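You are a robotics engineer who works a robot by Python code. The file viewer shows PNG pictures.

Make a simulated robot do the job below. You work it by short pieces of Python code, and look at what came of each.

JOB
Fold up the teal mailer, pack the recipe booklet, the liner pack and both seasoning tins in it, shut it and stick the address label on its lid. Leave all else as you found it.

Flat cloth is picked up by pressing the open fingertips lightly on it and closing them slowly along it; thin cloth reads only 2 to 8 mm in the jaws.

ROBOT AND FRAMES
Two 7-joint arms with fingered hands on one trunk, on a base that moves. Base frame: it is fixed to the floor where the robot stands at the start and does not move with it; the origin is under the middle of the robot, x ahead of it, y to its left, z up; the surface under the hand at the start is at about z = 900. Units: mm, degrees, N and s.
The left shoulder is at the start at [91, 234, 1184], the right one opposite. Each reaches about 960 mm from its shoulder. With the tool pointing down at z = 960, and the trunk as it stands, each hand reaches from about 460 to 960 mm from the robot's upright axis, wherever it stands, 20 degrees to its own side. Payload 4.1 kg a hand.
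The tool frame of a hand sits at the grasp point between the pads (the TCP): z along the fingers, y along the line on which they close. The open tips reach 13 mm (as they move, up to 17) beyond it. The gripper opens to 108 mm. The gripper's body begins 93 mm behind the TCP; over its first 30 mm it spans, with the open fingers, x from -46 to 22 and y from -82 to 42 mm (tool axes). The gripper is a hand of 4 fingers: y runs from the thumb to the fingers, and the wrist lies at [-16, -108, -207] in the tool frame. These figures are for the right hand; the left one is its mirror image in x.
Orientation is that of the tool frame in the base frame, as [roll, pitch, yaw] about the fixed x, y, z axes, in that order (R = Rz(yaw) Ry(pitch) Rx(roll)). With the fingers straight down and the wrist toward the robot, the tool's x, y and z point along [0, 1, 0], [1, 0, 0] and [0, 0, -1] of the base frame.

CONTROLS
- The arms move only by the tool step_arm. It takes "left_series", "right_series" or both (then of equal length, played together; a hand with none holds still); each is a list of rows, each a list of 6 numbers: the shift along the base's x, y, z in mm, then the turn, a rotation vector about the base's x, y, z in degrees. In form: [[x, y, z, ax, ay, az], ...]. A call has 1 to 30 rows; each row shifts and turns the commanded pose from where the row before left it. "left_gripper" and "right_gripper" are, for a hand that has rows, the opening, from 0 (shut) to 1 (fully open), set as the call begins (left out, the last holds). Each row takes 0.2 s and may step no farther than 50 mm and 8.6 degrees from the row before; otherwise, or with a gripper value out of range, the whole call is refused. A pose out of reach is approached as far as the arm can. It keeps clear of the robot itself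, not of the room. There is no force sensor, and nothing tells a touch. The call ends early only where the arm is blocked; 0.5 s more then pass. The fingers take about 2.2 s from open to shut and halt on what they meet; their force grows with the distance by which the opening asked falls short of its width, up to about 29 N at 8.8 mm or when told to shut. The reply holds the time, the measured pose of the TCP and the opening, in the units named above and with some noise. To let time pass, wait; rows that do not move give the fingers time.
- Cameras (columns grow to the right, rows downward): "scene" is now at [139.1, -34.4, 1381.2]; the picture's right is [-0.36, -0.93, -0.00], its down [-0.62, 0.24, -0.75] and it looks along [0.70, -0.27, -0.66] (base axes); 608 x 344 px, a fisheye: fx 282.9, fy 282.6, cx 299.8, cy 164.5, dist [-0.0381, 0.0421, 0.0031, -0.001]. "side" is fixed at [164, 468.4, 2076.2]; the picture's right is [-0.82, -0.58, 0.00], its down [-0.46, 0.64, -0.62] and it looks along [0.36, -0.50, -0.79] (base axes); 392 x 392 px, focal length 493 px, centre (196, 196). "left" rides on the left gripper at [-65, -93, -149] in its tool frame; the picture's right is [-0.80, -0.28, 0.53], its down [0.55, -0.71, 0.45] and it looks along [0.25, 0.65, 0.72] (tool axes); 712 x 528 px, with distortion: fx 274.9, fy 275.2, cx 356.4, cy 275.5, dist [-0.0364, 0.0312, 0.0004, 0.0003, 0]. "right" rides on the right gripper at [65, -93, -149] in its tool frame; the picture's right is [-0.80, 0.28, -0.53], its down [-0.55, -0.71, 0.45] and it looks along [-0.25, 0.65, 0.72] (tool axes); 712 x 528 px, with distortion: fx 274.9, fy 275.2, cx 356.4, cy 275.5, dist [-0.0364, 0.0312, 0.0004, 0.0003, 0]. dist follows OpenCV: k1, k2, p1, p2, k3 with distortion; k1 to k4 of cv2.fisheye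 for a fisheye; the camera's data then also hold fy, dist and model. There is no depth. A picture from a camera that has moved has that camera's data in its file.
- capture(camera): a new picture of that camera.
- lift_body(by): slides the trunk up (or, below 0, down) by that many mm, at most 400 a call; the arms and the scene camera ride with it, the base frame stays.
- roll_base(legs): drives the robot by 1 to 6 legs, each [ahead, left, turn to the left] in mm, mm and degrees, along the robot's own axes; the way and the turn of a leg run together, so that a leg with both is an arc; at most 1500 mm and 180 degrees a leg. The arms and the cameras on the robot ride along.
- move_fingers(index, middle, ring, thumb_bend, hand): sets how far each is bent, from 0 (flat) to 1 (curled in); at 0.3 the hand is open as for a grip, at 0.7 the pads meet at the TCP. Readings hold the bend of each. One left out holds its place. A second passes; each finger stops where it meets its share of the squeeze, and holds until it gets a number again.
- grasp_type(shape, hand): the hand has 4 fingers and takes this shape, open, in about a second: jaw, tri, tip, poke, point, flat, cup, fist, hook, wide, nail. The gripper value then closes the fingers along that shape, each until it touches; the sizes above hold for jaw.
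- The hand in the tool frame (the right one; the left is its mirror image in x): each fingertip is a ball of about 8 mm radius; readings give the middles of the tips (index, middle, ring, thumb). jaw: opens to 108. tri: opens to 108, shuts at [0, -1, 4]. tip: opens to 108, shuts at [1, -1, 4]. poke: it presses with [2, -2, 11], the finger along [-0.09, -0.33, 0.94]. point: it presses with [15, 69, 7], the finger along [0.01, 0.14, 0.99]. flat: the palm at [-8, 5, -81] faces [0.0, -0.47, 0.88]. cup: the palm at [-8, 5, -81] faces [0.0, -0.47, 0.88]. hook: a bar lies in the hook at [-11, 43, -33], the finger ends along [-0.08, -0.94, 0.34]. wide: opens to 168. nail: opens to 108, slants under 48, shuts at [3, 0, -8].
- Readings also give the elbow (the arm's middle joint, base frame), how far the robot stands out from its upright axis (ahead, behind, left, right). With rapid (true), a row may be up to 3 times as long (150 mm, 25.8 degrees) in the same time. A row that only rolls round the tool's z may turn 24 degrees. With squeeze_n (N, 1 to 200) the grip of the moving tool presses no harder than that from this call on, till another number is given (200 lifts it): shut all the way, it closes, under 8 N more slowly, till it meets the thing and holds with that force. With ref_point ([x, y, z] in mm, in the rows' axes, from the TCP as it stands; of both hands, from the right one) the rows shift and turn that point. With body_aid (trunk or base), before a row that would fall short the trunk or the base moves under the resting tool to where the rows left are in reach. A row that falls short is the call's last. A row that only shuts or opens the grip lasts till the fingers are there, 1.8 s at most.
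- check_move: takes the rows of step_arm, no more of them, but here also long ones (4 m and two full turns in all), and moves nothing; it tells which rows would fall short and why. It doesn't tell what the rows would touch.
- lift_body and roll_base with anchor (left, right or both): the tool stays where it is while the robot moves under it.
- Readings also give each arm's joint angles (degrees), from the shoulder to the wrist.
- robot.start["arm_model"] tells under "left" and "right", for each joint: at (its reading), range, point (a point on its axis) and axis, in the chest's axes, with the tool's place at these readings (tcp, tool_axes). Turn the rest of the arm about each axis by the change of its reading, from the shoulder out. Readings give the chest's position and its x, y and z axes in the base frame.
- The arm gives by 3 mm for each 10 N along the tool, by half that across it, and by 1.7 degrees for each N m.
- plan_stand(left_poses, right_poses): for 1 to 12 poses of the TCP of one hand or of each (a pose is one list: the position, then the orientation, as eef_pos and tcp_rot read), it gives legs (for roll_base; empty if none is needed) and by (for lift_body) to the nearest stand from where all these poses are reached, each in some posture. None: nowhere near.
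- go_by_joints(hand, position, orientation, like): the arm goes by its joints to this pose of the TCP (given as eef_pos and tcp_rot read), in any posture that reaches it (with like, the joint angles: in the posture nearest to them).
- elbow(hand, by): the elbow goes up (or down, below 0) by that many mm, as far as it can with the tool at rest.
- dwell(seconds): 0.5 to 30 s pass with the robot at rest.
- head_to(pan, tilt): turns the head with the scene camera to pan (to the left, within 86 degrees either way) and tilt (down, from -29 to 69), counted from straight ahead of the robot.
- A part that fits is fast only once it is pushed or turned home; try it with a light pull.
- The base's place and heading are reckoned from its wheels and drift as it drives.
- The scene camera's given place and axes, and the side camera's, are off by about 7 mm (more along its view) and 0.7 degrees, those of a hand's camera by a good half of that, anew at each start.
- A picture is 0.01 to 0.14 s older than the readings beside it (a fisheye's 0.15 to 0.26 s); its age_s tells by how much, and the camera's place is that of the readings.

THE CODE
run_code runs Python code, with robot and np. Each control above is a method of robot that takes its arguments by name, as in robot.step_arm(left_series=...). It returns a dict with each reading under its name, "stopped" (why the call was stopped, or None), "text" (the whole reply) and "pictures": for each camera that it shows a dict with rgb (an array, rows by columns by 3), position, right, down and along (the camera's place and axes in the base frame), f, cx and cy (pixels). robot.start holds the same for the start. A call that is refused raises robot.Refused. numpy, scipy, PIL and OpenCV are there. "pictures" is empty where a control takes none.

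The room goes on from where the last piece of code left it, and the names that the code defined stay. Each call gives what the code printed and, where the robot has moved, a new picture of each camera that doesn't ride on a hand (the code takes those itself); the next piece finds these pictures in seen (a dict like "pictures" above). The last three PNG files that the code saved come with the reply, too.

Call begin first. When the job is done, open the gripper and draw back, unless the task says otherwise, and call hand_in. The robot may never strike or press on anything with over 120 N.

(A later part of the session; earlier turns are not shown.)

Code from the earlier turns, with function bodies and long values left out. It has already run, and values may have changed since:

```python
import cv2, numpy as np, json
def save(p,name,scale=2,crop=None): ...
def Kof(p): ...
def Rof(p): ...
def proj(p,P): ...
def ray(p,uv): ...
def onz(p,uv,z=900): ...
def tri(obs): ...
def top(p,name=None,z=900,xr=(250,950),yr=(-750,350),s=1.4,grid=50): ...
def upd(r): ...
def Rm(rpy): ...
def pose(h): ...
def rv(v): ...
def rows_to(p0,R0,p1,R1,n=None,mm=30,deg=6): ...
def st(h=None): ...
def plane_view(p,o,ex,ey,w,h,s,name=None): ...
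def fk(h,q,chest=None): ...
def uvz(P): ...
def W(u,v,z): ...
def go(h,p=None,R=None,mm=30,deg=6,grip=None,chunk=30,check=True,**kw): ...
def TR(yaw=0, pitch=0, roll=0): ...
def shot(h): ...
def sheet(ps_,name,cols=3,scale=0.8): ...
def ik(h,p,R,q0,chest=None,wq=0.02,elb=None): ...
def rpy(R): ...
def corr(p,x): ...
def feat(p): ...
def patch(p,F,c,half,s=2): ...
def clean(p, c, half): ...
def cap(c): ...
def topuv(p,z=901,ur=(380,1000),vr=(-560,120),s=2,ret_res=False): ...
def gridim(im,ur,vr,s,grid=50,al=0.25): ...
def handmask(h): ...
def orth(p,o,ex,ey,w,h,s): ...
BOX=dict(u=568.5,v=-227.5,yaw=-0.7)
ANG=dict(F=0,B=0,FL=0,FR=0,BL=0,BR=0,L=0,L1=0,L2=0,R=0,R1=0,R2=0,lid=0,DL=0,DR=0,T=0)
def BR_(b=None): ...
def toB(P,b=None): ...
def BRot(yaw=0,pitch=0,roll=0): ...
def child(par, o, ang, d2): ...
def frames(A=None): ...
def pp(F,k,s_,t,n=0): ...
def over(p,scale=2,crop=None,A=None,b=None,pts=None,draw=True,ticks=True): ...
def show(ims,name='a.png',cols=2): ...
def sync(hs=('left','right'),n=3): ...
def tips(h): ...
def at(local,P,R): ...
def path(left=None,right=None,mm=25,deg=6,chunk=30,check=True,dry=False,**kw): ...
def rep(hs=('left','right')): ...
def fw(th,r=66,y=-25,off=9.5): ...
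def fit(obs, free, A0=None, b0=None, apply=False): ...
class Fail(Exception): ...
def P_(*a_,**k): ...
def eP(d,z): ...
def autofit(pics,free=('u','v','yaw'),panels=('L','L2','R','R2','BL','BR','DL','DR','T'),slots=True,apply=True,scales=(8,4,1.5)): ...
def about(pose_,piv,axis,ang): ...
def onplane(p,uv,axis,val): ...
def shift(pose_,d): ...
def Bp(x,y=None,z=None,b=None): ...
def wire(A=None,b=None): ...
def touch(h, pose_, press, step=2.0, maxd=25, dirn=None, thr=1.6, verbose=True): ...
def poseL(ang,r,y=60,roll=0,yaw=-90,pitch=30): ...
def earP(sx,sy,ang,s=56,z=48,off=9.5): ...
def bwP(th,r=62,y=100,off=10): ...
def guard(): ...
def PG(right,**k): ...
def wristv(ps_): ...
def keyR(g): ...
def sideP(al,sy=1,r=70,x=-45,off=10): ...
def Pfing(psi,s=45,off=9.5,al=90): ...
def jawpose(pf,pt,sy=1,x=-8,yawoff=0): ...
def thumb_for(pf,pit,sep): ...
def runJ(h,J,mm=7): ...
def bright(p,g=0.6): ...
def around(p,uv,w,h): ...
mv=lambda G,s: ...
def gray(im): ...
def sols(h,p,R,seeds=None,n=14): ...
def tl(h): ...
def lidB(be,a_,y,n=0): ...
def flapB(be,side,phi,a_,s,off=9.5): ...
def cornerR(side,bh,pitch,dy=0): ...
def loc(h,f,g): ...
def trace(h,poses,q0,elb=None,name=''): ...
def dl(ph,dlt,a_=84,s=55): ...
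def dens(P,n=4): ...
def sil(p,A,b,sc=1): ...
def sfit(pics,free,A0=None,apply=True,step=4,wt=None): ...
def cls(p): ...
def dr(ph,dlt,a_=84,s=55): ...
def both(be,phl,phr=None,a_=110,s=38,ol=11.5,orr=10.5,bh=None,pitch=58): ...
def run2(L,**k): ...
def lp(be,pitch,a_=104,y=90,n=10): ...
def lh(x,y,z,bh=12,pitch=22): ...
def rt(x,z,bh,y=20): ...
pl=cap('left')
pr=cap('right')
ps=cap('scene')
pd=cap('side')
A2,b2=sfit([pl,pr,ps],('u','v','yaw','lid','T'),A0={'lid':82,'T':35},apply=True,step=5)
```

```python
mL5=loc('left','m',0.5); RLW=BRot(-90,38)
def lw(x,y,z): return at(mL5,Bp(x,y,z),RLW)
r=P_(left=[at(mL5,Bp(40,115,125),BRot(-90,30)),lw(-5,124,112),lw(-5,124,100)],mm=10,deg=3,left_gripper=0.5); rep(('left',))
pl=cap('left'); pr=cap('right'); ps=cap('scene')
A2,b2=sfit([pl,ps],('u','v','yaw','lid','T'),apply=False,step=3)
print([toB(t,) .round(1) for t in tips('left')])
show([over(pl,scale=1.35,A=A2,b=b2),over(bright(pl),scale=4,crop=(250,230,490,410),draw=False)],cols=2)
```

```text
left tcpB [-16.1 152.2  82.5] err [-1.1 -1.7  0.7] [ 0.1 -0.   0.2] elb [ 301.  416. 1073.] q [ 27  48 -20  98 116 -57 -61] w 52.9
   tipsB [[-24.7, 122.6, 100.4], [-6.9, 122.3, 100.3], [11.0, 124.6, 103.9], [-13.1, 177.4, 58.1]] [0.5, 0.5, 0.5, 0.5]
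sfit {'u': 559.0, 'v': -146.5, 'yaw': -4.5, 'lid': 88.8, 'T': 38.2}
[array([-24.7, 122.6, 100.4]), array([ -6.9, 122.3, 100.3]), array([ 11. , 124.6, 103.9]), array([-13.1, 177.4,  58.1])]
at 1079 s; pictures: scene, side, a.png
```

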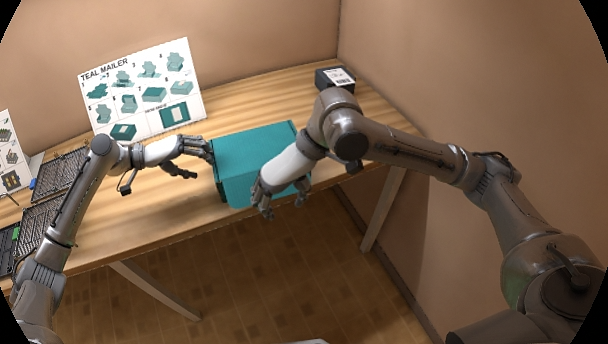

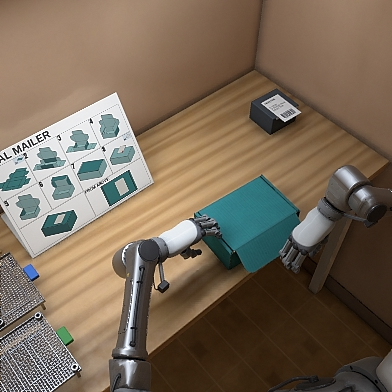

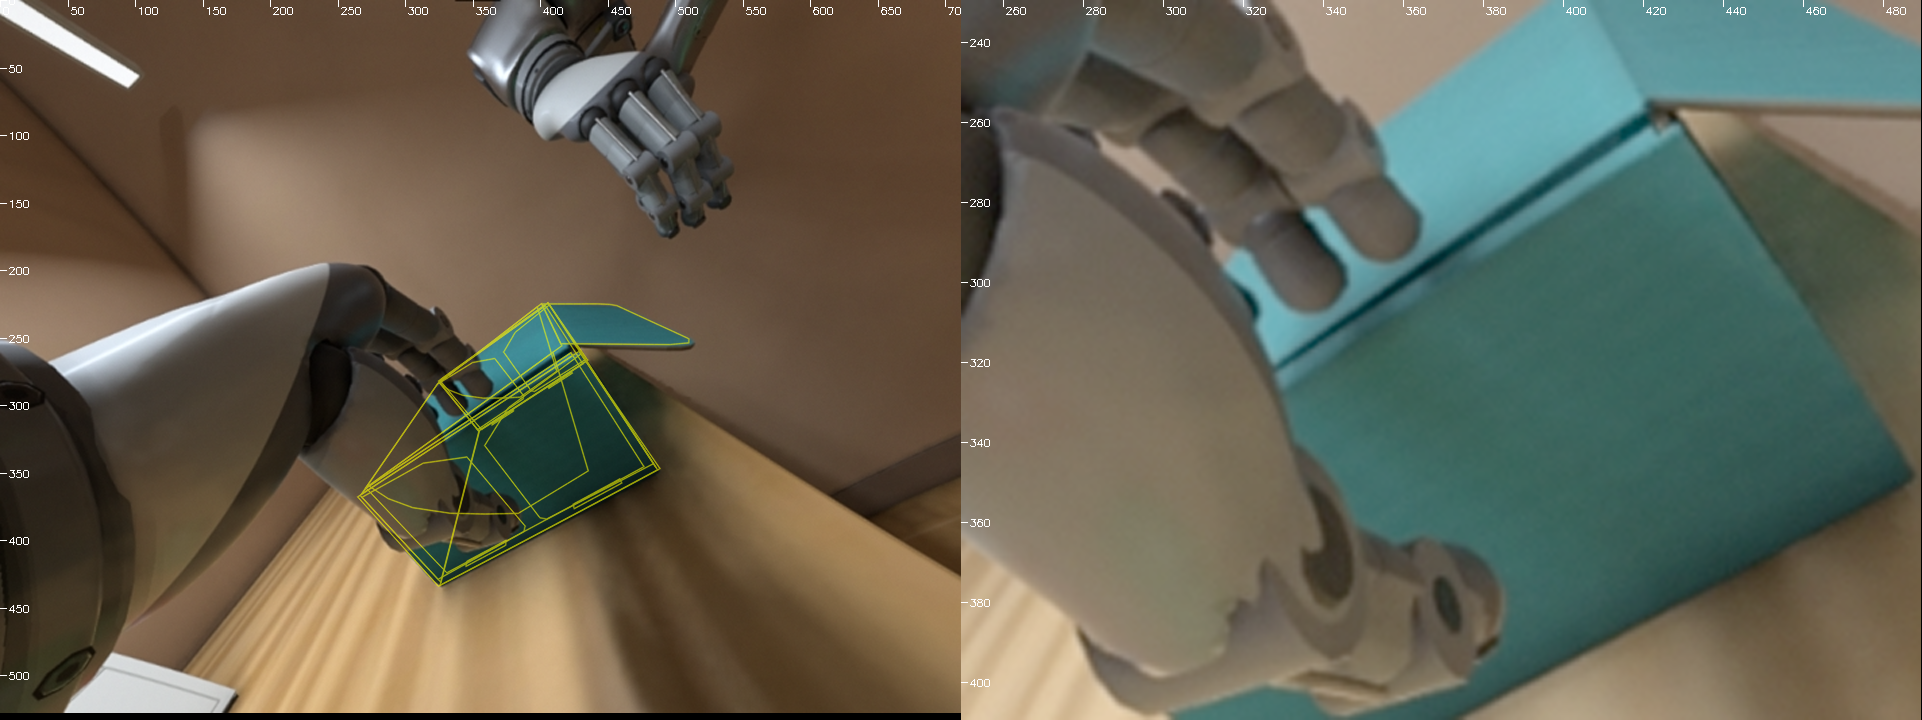

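```python
BOX['u']=558
r=P_(left=[lw(-5,122.5,88)],mm=3); rep(('left',))
F=frames(); print('tip',pp(F,'T',77,0).round(1))
def rs(tx,tz,y=2,bh=-20,d=13):
    b_=np.radians(-bh); c=np.array([tx,tz])-9.5*np.array([np.cos(b_),np.sin(b_)])-d*np.array([-np.sin(b_),np.cos(b_)])
    return rt(c[0],c[1],bh,y)
PG([rt(-178,60,-12,2),rs(-165,42),rs(-146,42)],mm=8,deg=3); rep(('right',))
pl=cap('left'); pr=cap('right'); ps=cap('scene')
show([over(pl,scale=4,crop=(330,130,570,350),draw=False),over(pr,scale=1.35)],cols=2)
```

```text
left tcpB [-17.2 151.4  74.1] err [-2.2 -1.   4.3] [-0.5 -0.  -0.1] elb [ 301.  410. 1068.] q [ 27  46 -19  96 116 -58 -63] w 54.6
   tipsB [[-26.3, 120.8, 93.4], [-7.9, 120.5, 93.3], [9.8, 124.0, 95.8], [-13.9, 176.4, 49.5]] [0.5, 0.49, 0.5, 0.5]
tip [-137.6    0.    42.9]
right tcpB [-177.2  -29.8   17.4] err [-0.4  0.3  0.4] [-0.1  0.3 -0.2] elb [  73. -508. 1068.] q [ 36  42 -56 127  54 -61 -30] w 49.0
   tipsB [[-183.4, 1.7, 10.3], [-166.3, 3.3, 16.6], [-151.2, 2.6, 26.9], [-173.1, -62.0, 16.1]] [0.52, 0.52, 0.52, 0.52]
at 1085 s; pictures: scene, side, a.png
```

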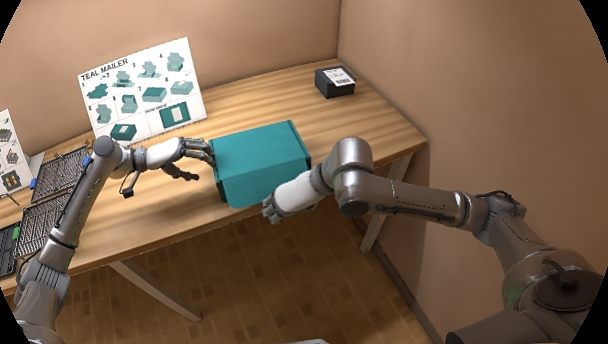

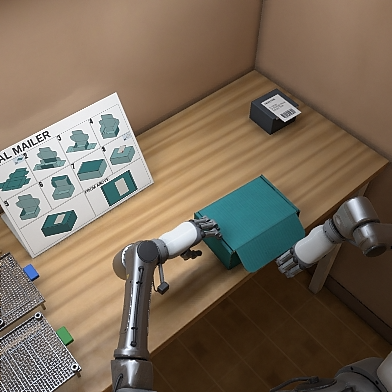

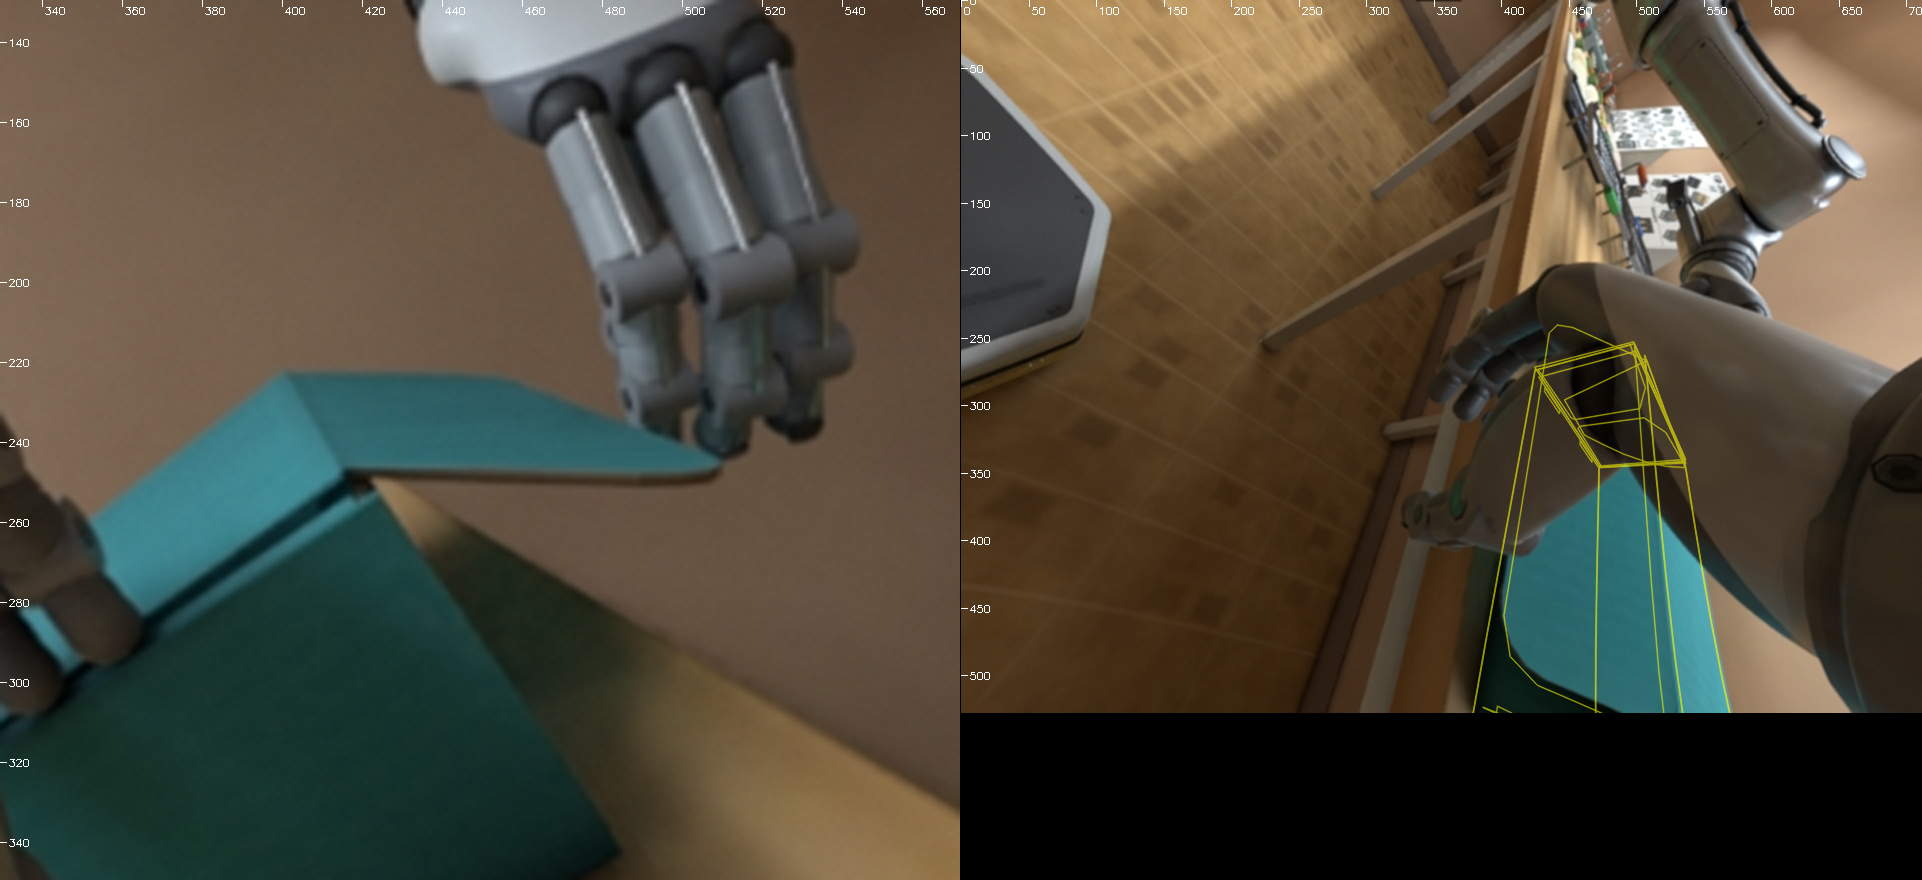

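```python
r=P_(left=[lw(-5,122.5,86)],mm=3)
PG([rs(-134,44),rs(-127,52),rs(-121,64),rs(-114,76)],mm=3,deg=3); rep()
pl=cap('left'); pr=cap('right'); ps=cap('scene')
A2,b2=sfit([pl,pr,ps],('u','yaw','lid','T'),A0={'lid':71,'T':70},apply=False,step=5)
show([over(pl,scale=4,crop=(330,130,570,350),draw=False),over(pl,scale=1.35,A=A2,b=b2)],cols=2)
```

```text
left tcpB [-16.  150.   74.7] err [-1.  -2.3  6.9] [-1.   0.   0.3] elb [ 298.  409. 1067.] q [ 26  46 -19  96 116 -58 -64] w 53.8
   tipsB [[-24.9, 119.5, 94.3], [-5.9, 120.7, 93.9], [11.1, 123.0, 96.7], [-12.9, 174.8, 49.9]] [0.5, 0.5, 0.5, 0.5]
right tcpB [-146.7  -31.6   50.6] err [-1.9 -1.5 -0.4] [-0.3  0.3  0.1] elb [ 106. -508. 1090.] q [ 42  41 -54 124  60 -62 -31] w 49.0
   tipsB [[-153.1, -0.1, 43.3], [-136.0, 1.6, 49.7], [-120.9, 0.8, 59.7], [-142.4, -63.8, 49.4]] [0.52, 0.52, 0.52, 0.52]
sfit {'u': 565.2, 'yaw': -2.0, 'lid': 76.8, 'T': 56.3}
at 1092 s; pictures: scene, side, a.png
```

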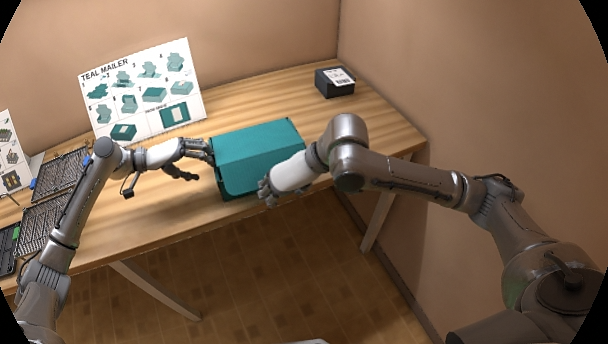

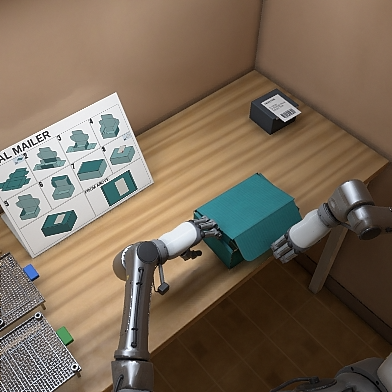

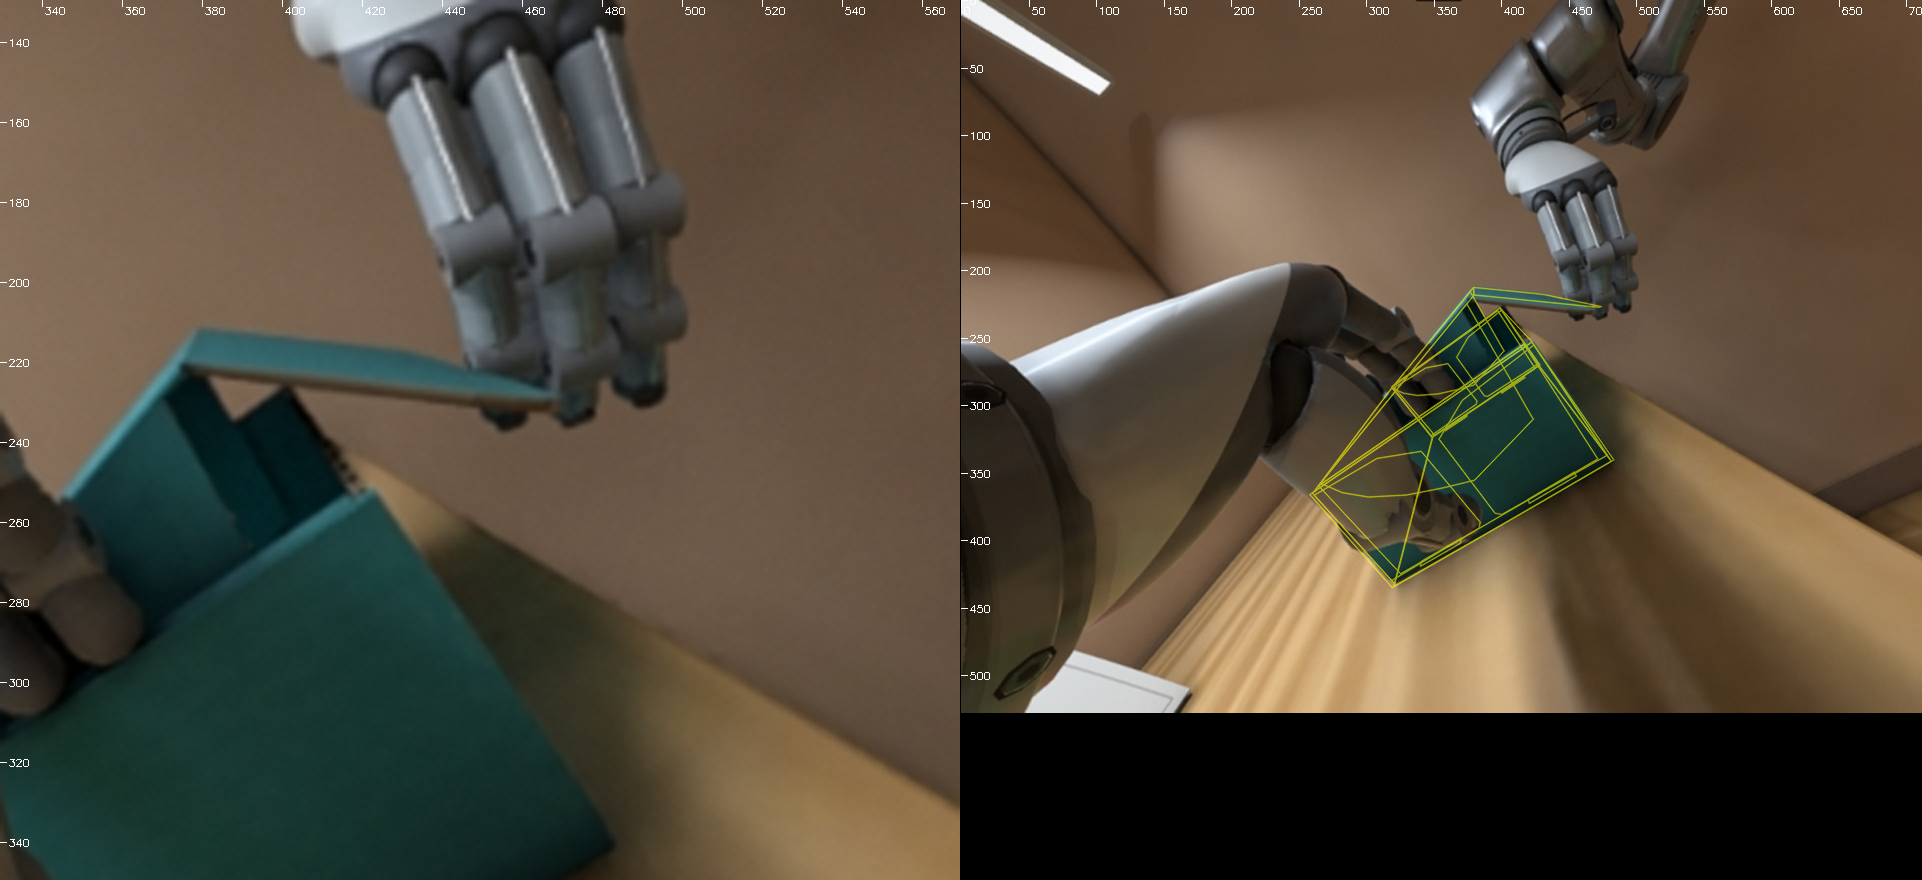

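```python
PG([rs(-128,83),rs(-152,86)],mm=5,deg=3)
pl=cap('left'); pr=cap('right'); ps=cap('scene'); pd=cap('side')
A2,b2=sfit([pl,pr,ps],('u','v','yaw','lid','T'),A0={'lid':77,'T':40},apply=True,step=5)
F=frames(); tp=pp(F,'T',77,0); print('tip',tp.round(1))
PG([rs(tp[0]-14,tp[2],y=74)],mm=12,deg=3); rep()
pl=cap('left'); pr=cap('right'); ps=cap('scene')
show([over(pl,scale=1.35),over(pr,scale=1.35)],cols=2)
```

```text
sfit {'u': 566.0, 'v': -148.2, 'yaw': -1.6, 'lid': 77.0, 'T': 39.0}
tip [-141.1    0.    88. ]
left tcpB [-16.  152.   74.8] err [-1.  -2.1  7. ] [-0.9  0.1  0.1] elb [ 298.  409. 1067.] q [ 26  46 -19  96 116 -58 -64] w 54.0
   tipsB [[-26.6, 122.0, 94.3], [-7.6, 122.1, 93.9], [9.6, 123.4, 96.7], [-11.5, 176.6, 50.0]] [0.5, 0.5, 0.5, 0.5]
right tcpB [-187.6   43.    64.7] err [-1.6  1.   1.7] [-0.5  0.2  0. ] elb [ 127. -478. 1078.] q [ 44  36 -58 129  54 -67 -24] w 49.0
   tipsB [[-193.9, 74.4, 57.3], [-176.8, 76.1, 63.7], [-161.6, 74.7, 73.9], [-183.3, 10.8, 63.6]] [0.52, 0.52, 0.52, 0.52]
at 1097 s; pictures: scene, side, a.png
```

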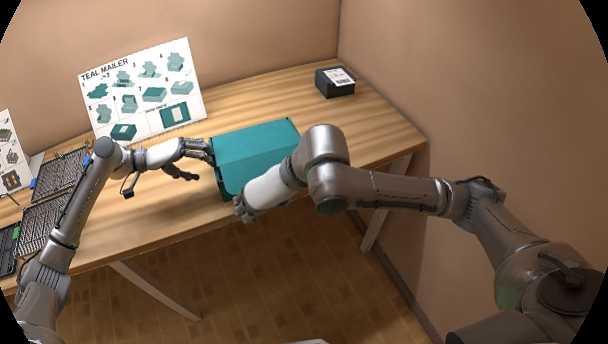

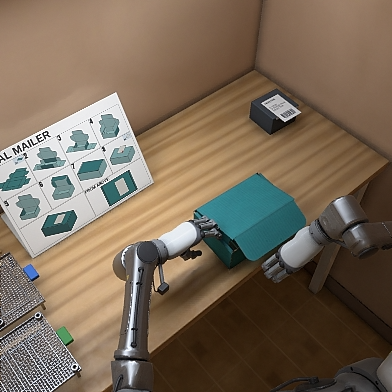

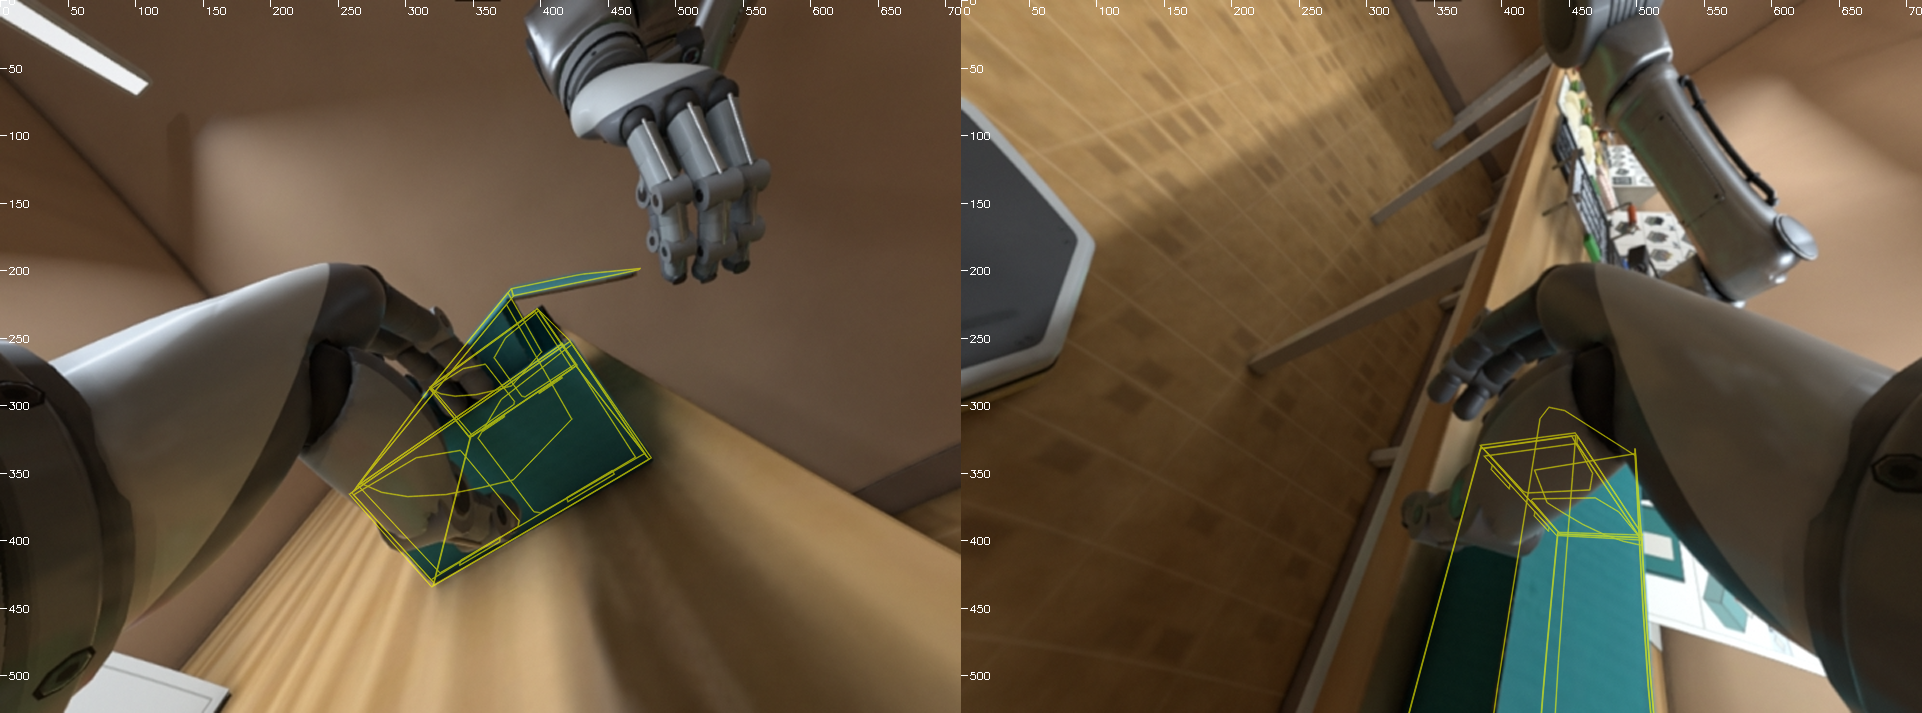

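```python
PG([rs(-141,88,y=70),rs(-125,91,y=70),rs(-112,97,y=70),rs(-101,103,y=70)],mm=3.5,deg=3); rep()
pl=cap('left'); pr=cap('right'); ps=cap('scene')
A2,b2=sfit([pl,pr,ps],('u','yaw','lid','T'),A0={'lid':62,'T':78},apply=False,step=5)
show([over(pl,scale=4,crop=(290,110,530,330),draw=False),over(pl,scale=1.35,A=A2,b=b2)],cols=2)
```

```text
left tcpB [-16.2 154.1  74.7] err [-1.2  0.1  6.9] [-1.1  0.1  0.3] elb [ 298.  410. 1064.] q [ 26  46 -19  96 116 -58 -64] w 53.7
   tipsB [[-26.8, 124.2, 94.3], [-7.6, 124.4, 92.6], [9.5, 125.7, 96.8], [-11.8, 178.7, 49.8]] [0.5, 0.5, 0.5, 0.5]
right tcpB [-133.3   37.5   78.2] err [-1.5 -0.5  0.2] [-0.4  0.2  0.4] elb [ 161. -471. 1100.] q [ 49  34 -56 120  62 -65 -29] w 49.0
   tipsB [[-139.8, 68.9, 70.9], [-122.7, 70.6, 77.3], [-107.1, 70.2, 87.2], [-128.8, 5.3, 77.0]] [0.52, 0.52, 0.52, 0.52]
sfit {'u': 568.4, 'yaw': -2.0, 'lid': 62.7, 'T': 81.1}
at 1105 s; pictures: scene, side, a.png
```

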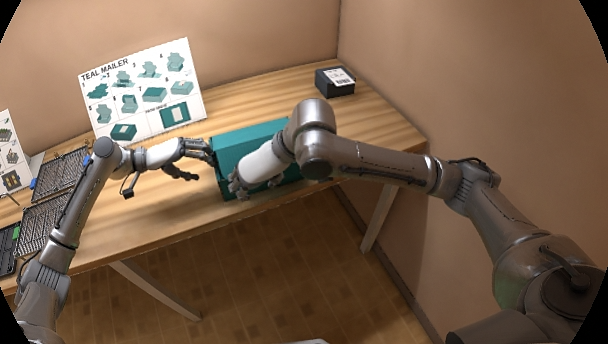

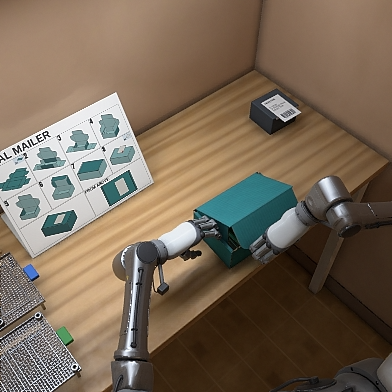

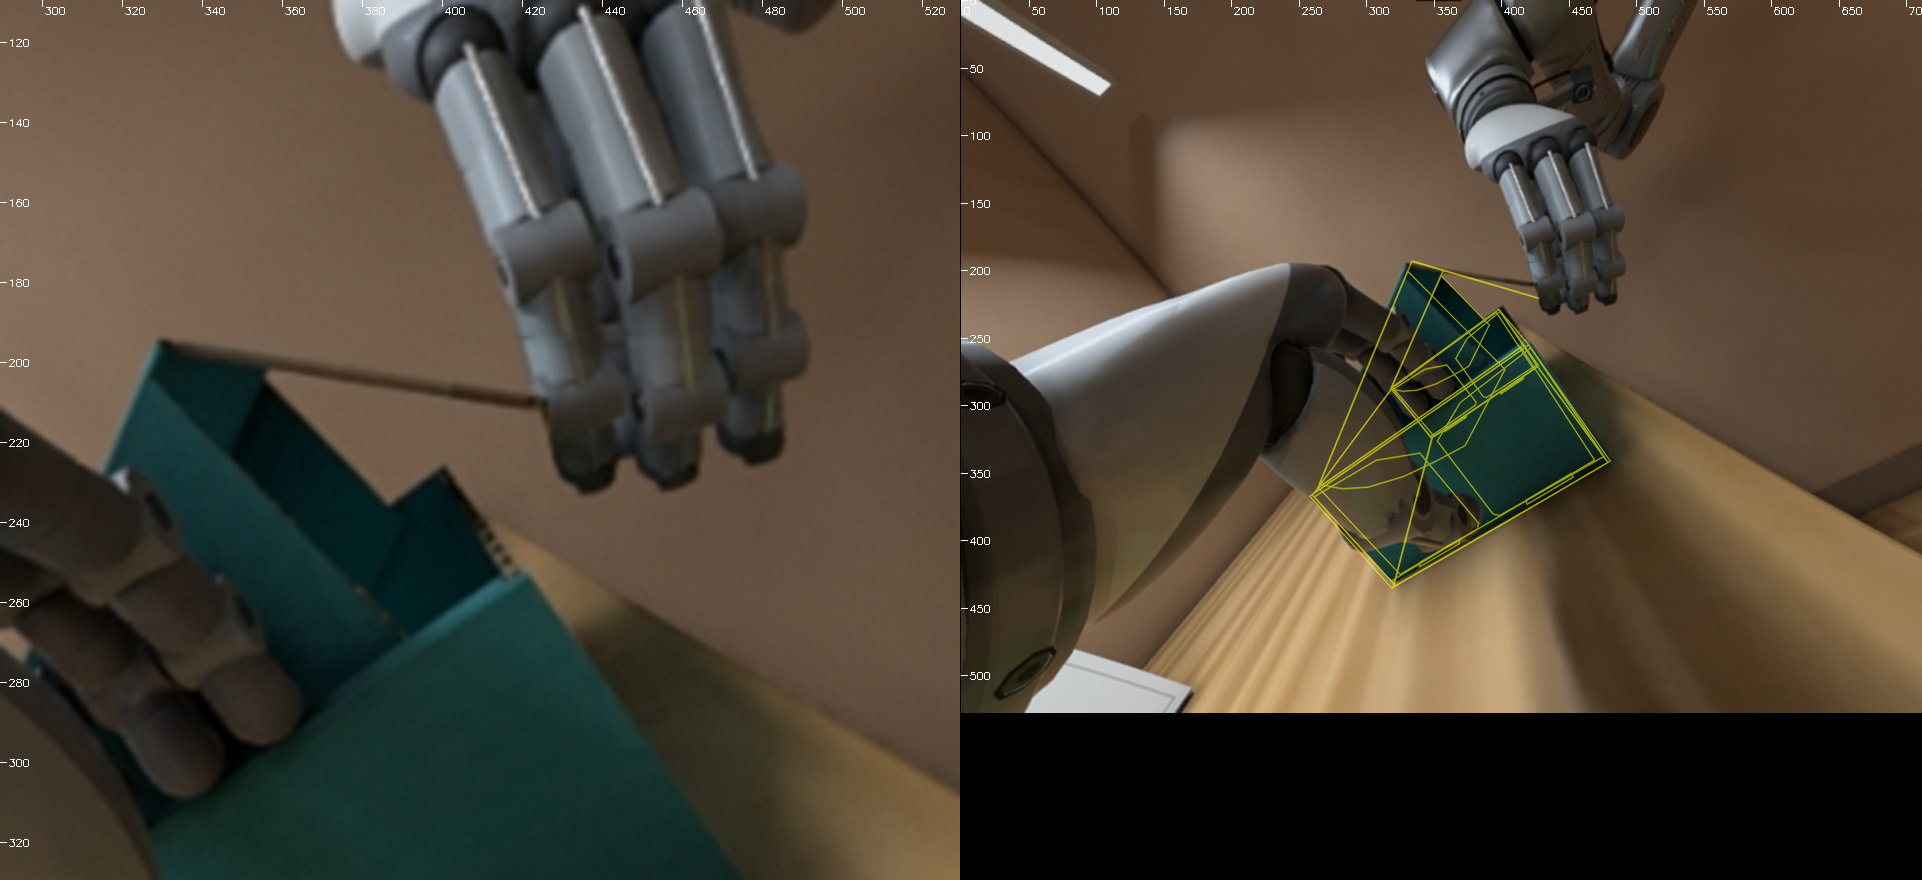

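```python
BOX['u']=567.5; BOX['yaw']=-1.8
PG([rs(-91,109,y=70),rs(-79,114,y=70)],mm=3,deg=3); rep()
pl=cap('left'); pr=cap('right'); ps=cap('scene')
A2={**ANG,'lid':53,'T':98}
show([over(pl,scale=4,crop=(270,110,510,330),draw=False),over(pl,scale=4,crop=(270,110,510,330),A=A2)],cols=2)
```

```text
left tcpB [-18.  154.2  74.4] err [-1.1  0.2  6.6] [-0.9 -0.   0.2] elb [ 298.  410. 1064.] q [ 26  46 -19  96 116 -58 -64] w 53.6
   tipsB [[-28.5, 124.1, 93.9], [-9.7, 124.1, 93.3], [7.7, 125.7, 96.3], [-13.6, 178.9, 49.7]] [0.5, 0.5, 0.5, 0.5]
right tcpB [-111.1   36.9   89.4] err [-1.3 -1.   0.4] [-0.5  0.2  0.4] elb [ 176. -464. 1111.] q [ 52  33 -55 116  64 -65 -31] w 49.0
   tipsB [[-117.6, 68.3, 82.0], [-100.6, 70.1, 88.4], [-85.4, 70.2, 97.5], [-106.6, 4.7, 88.3]] [0.52, 0.52, 0.52, 0.52]
at 1108 s; pictures: scene, side, a.png
```

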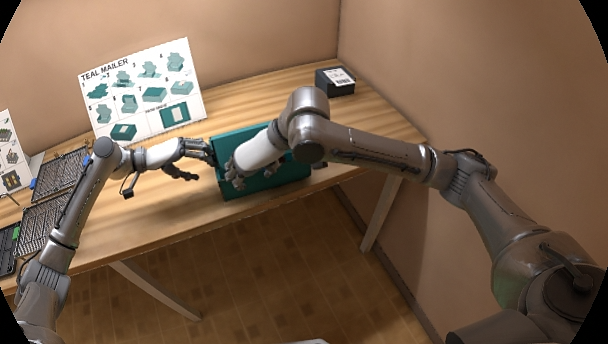

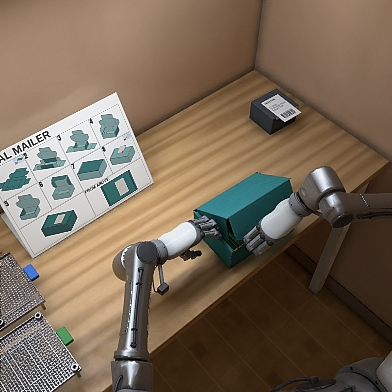

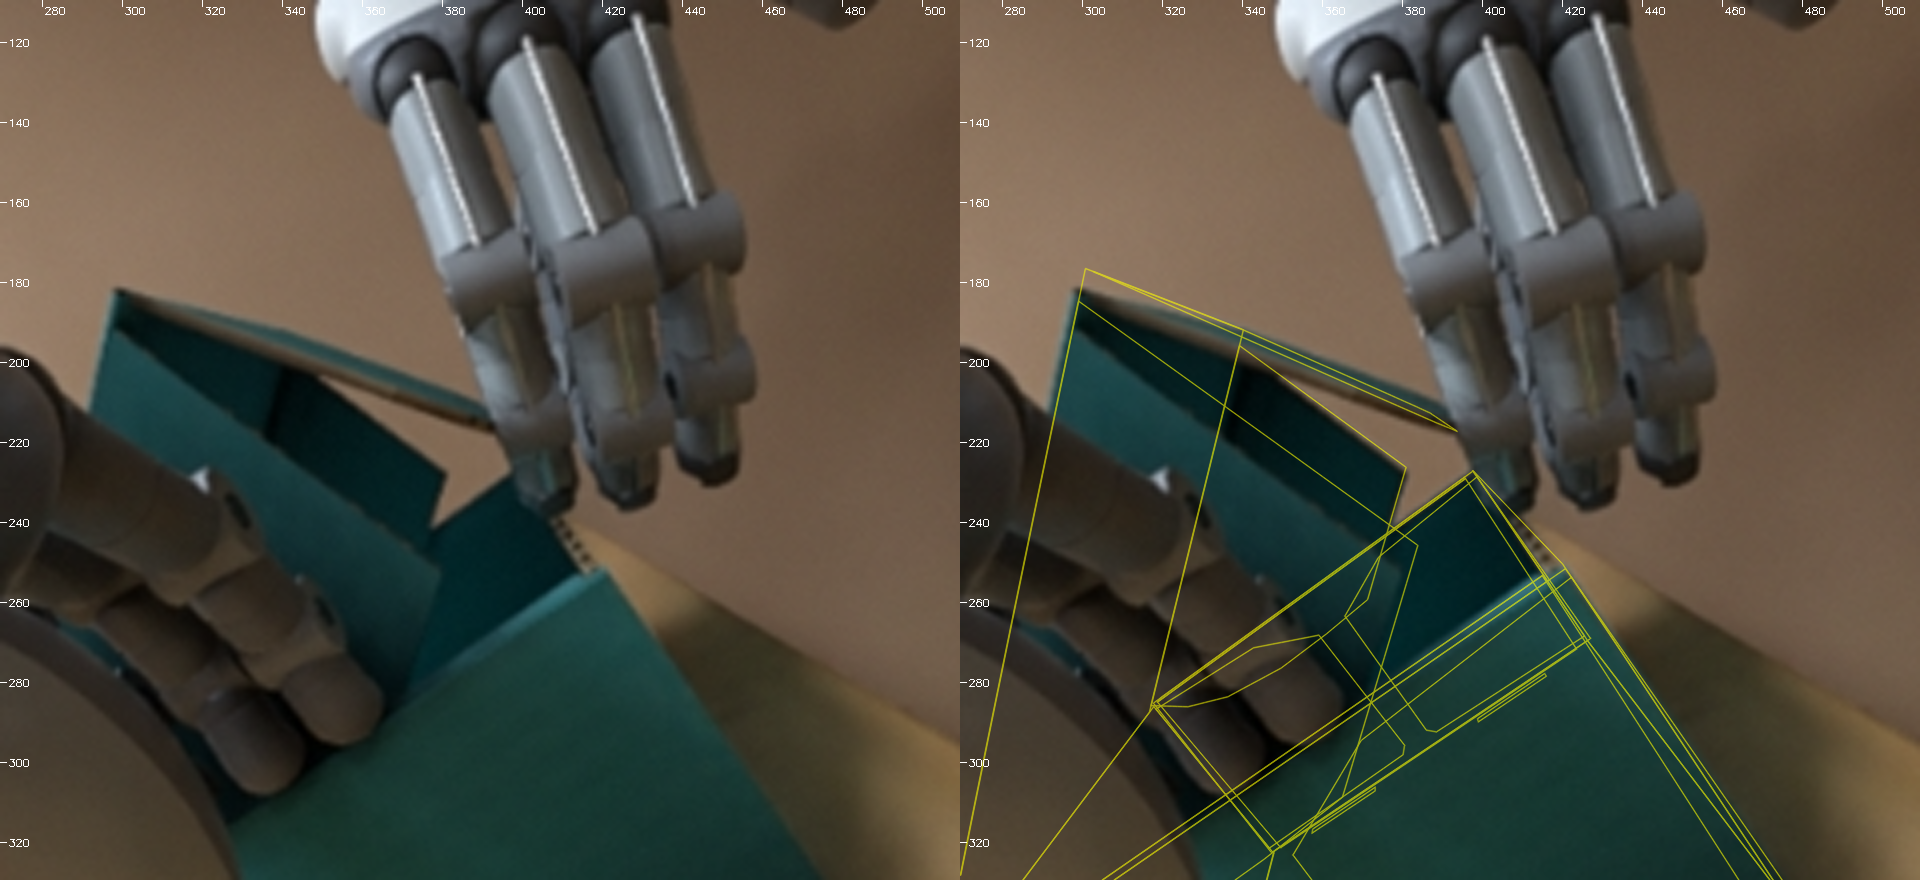

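```python
PG([rs(-95,122,y=70),rs(-115,138,y=70),rs(-138,150,y=70)],mm=6,deg=3); rep(('right',))
pl=cap('left'); pr=cap('right'); ps=cap('scene'); pd=cap('side')
A2,b2=sfit([pl,pr,ps],('u','v','yaw','lid','T'),A0={'lid':53,'T':61},apply=True,step=4)
F=frames(); print('crease',pp(F,'T',0,0).round(1),'tip',pp(F,'T',77,0).round(1))
show([over(pl,scale=4,crop=(270,110,510,330),draw=False),over(pl,scale=4,crop=(270,110,510,330))],cols=2)
```

```text
right tcpB [-167.7   37.7  123.4] err [ 1.1 -0.3 -1.6] [-0.3  0.1 -0.1] elb [ 158. -482. 1113.] q [ 50  36 -53 129  62 -70 -22] w 49.0
   tipsB [[-173.9, 69.1, 116.2], [-156.9, 70.7, 122.6], [-141.9, 69.5, 133.2], [-163.5, 5.4, 122.1]] [0.52, 0.52, 0.52, 0.52]
sfit {'u': 569.4, 'v': -150.0, 'yaw': -1.6, 'lid': 53.6, 'T': 68.2}
crease [-43.6   0.  178.4] tip [-109.8    0.   139. ]
at 1113 s; pictures: scene, side, a.png
```

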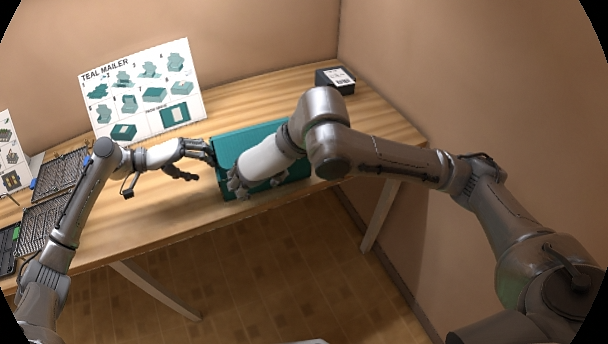

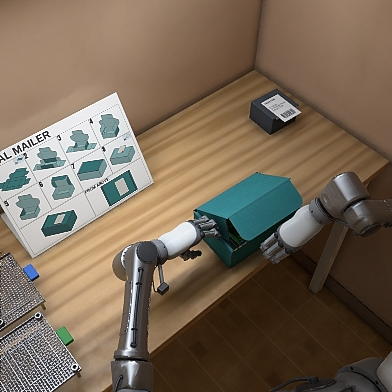

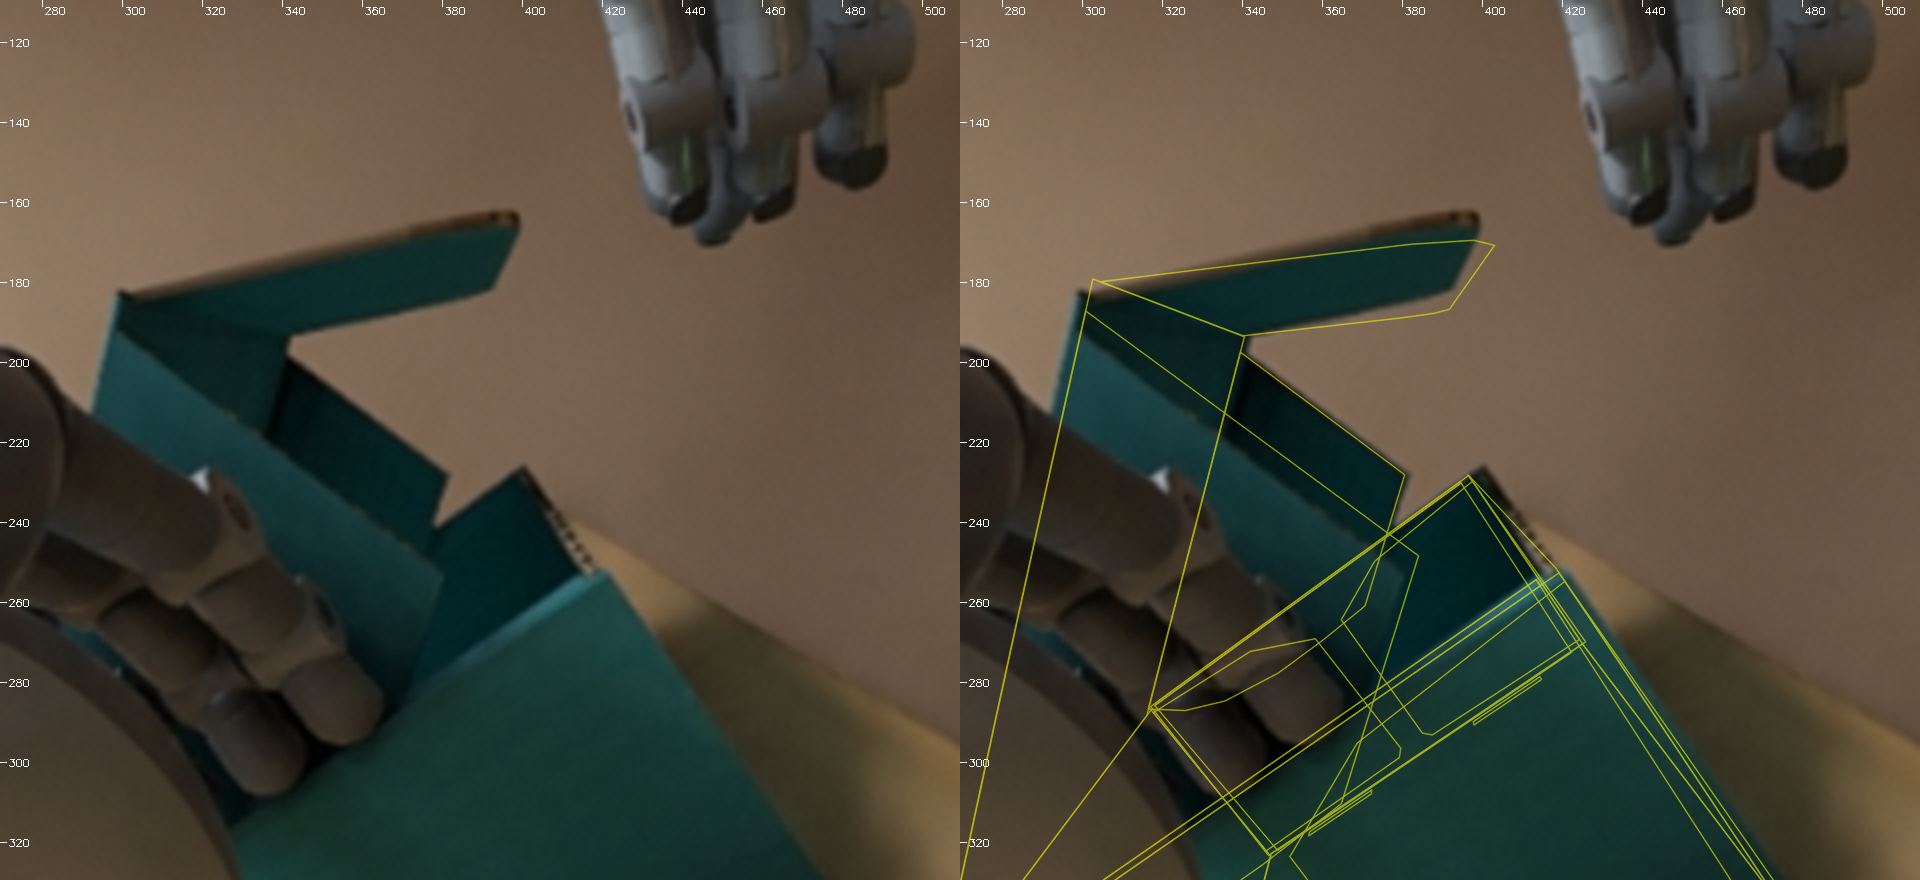

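```python
BOX.update(u=568.5,v=-149)
def tk(be,tau,s=45,off=9.5,bh=-6,y=70):
    c=lidB(be,156.5,0)[[0,2]]; ps_=np.radians(tau-be)
    c=c+s*np.array([-np.cos(ps_),-np.sin(ps_)])+off*np.array([-np.sin(ps_),np.cos(ps_)])
    return rt(c[0],c[1],bh,y)
PG([rt(-138,170,-10,70),rt(-105,185,0,70),tk(37,62,off=18,bh=3)],mm=10,deg=3)
PG([tk(37,62,bh=3),tk(37,75,bh=0),tk(37,90,bh=-3),tk(36,102),tk(33,106)],mm=3.5,deg=3); rep()
pl=cap('left'); pr=cap('right'); ps=cap('scene')
A2={**ANG,'lid':58,'T':106}
show([over(pl,scale=4,crop=(270,110,510,330),draw=False),over(pl,scale=4,crop=(270,110,510,330),A=A2)],cols=2)
```

```text
left tcpB [-18.4 154.7  74.5] err [-1.2 -0.   6.7] [-0.9  0.   0.3] elb [ 297.  407. 1066.] q [ 26  46 -19  96 116 -58 -64] w 54.0
   tipsB [[-29.1, 124.8, 94.0], [-10.2, 125.2, 92.1], [7.1, 126.2, 96.5], [-14.0, 179.4, 49.7]] [0.5, 0.5, 0.5, 0.5]
right tcpB [-100.7   36.4  125.2] err [-0.9 -1.6  0.6] [-0.4  0.2  0.4] elb [ 213. -445. 1155.] q [ 60  30 -50 106  83 -74 -31] w 49.0
   tipsB [[-108.8, 67.8, 119.7], [-90.7, 69.5, 121.7], [-74.2, 68.8, 127.9], [-96.7, 4.2, 123.0]] [0.52, 0.52, 0.52, 0.52]
at 1123 s; pictures: scene, side, a.png
```

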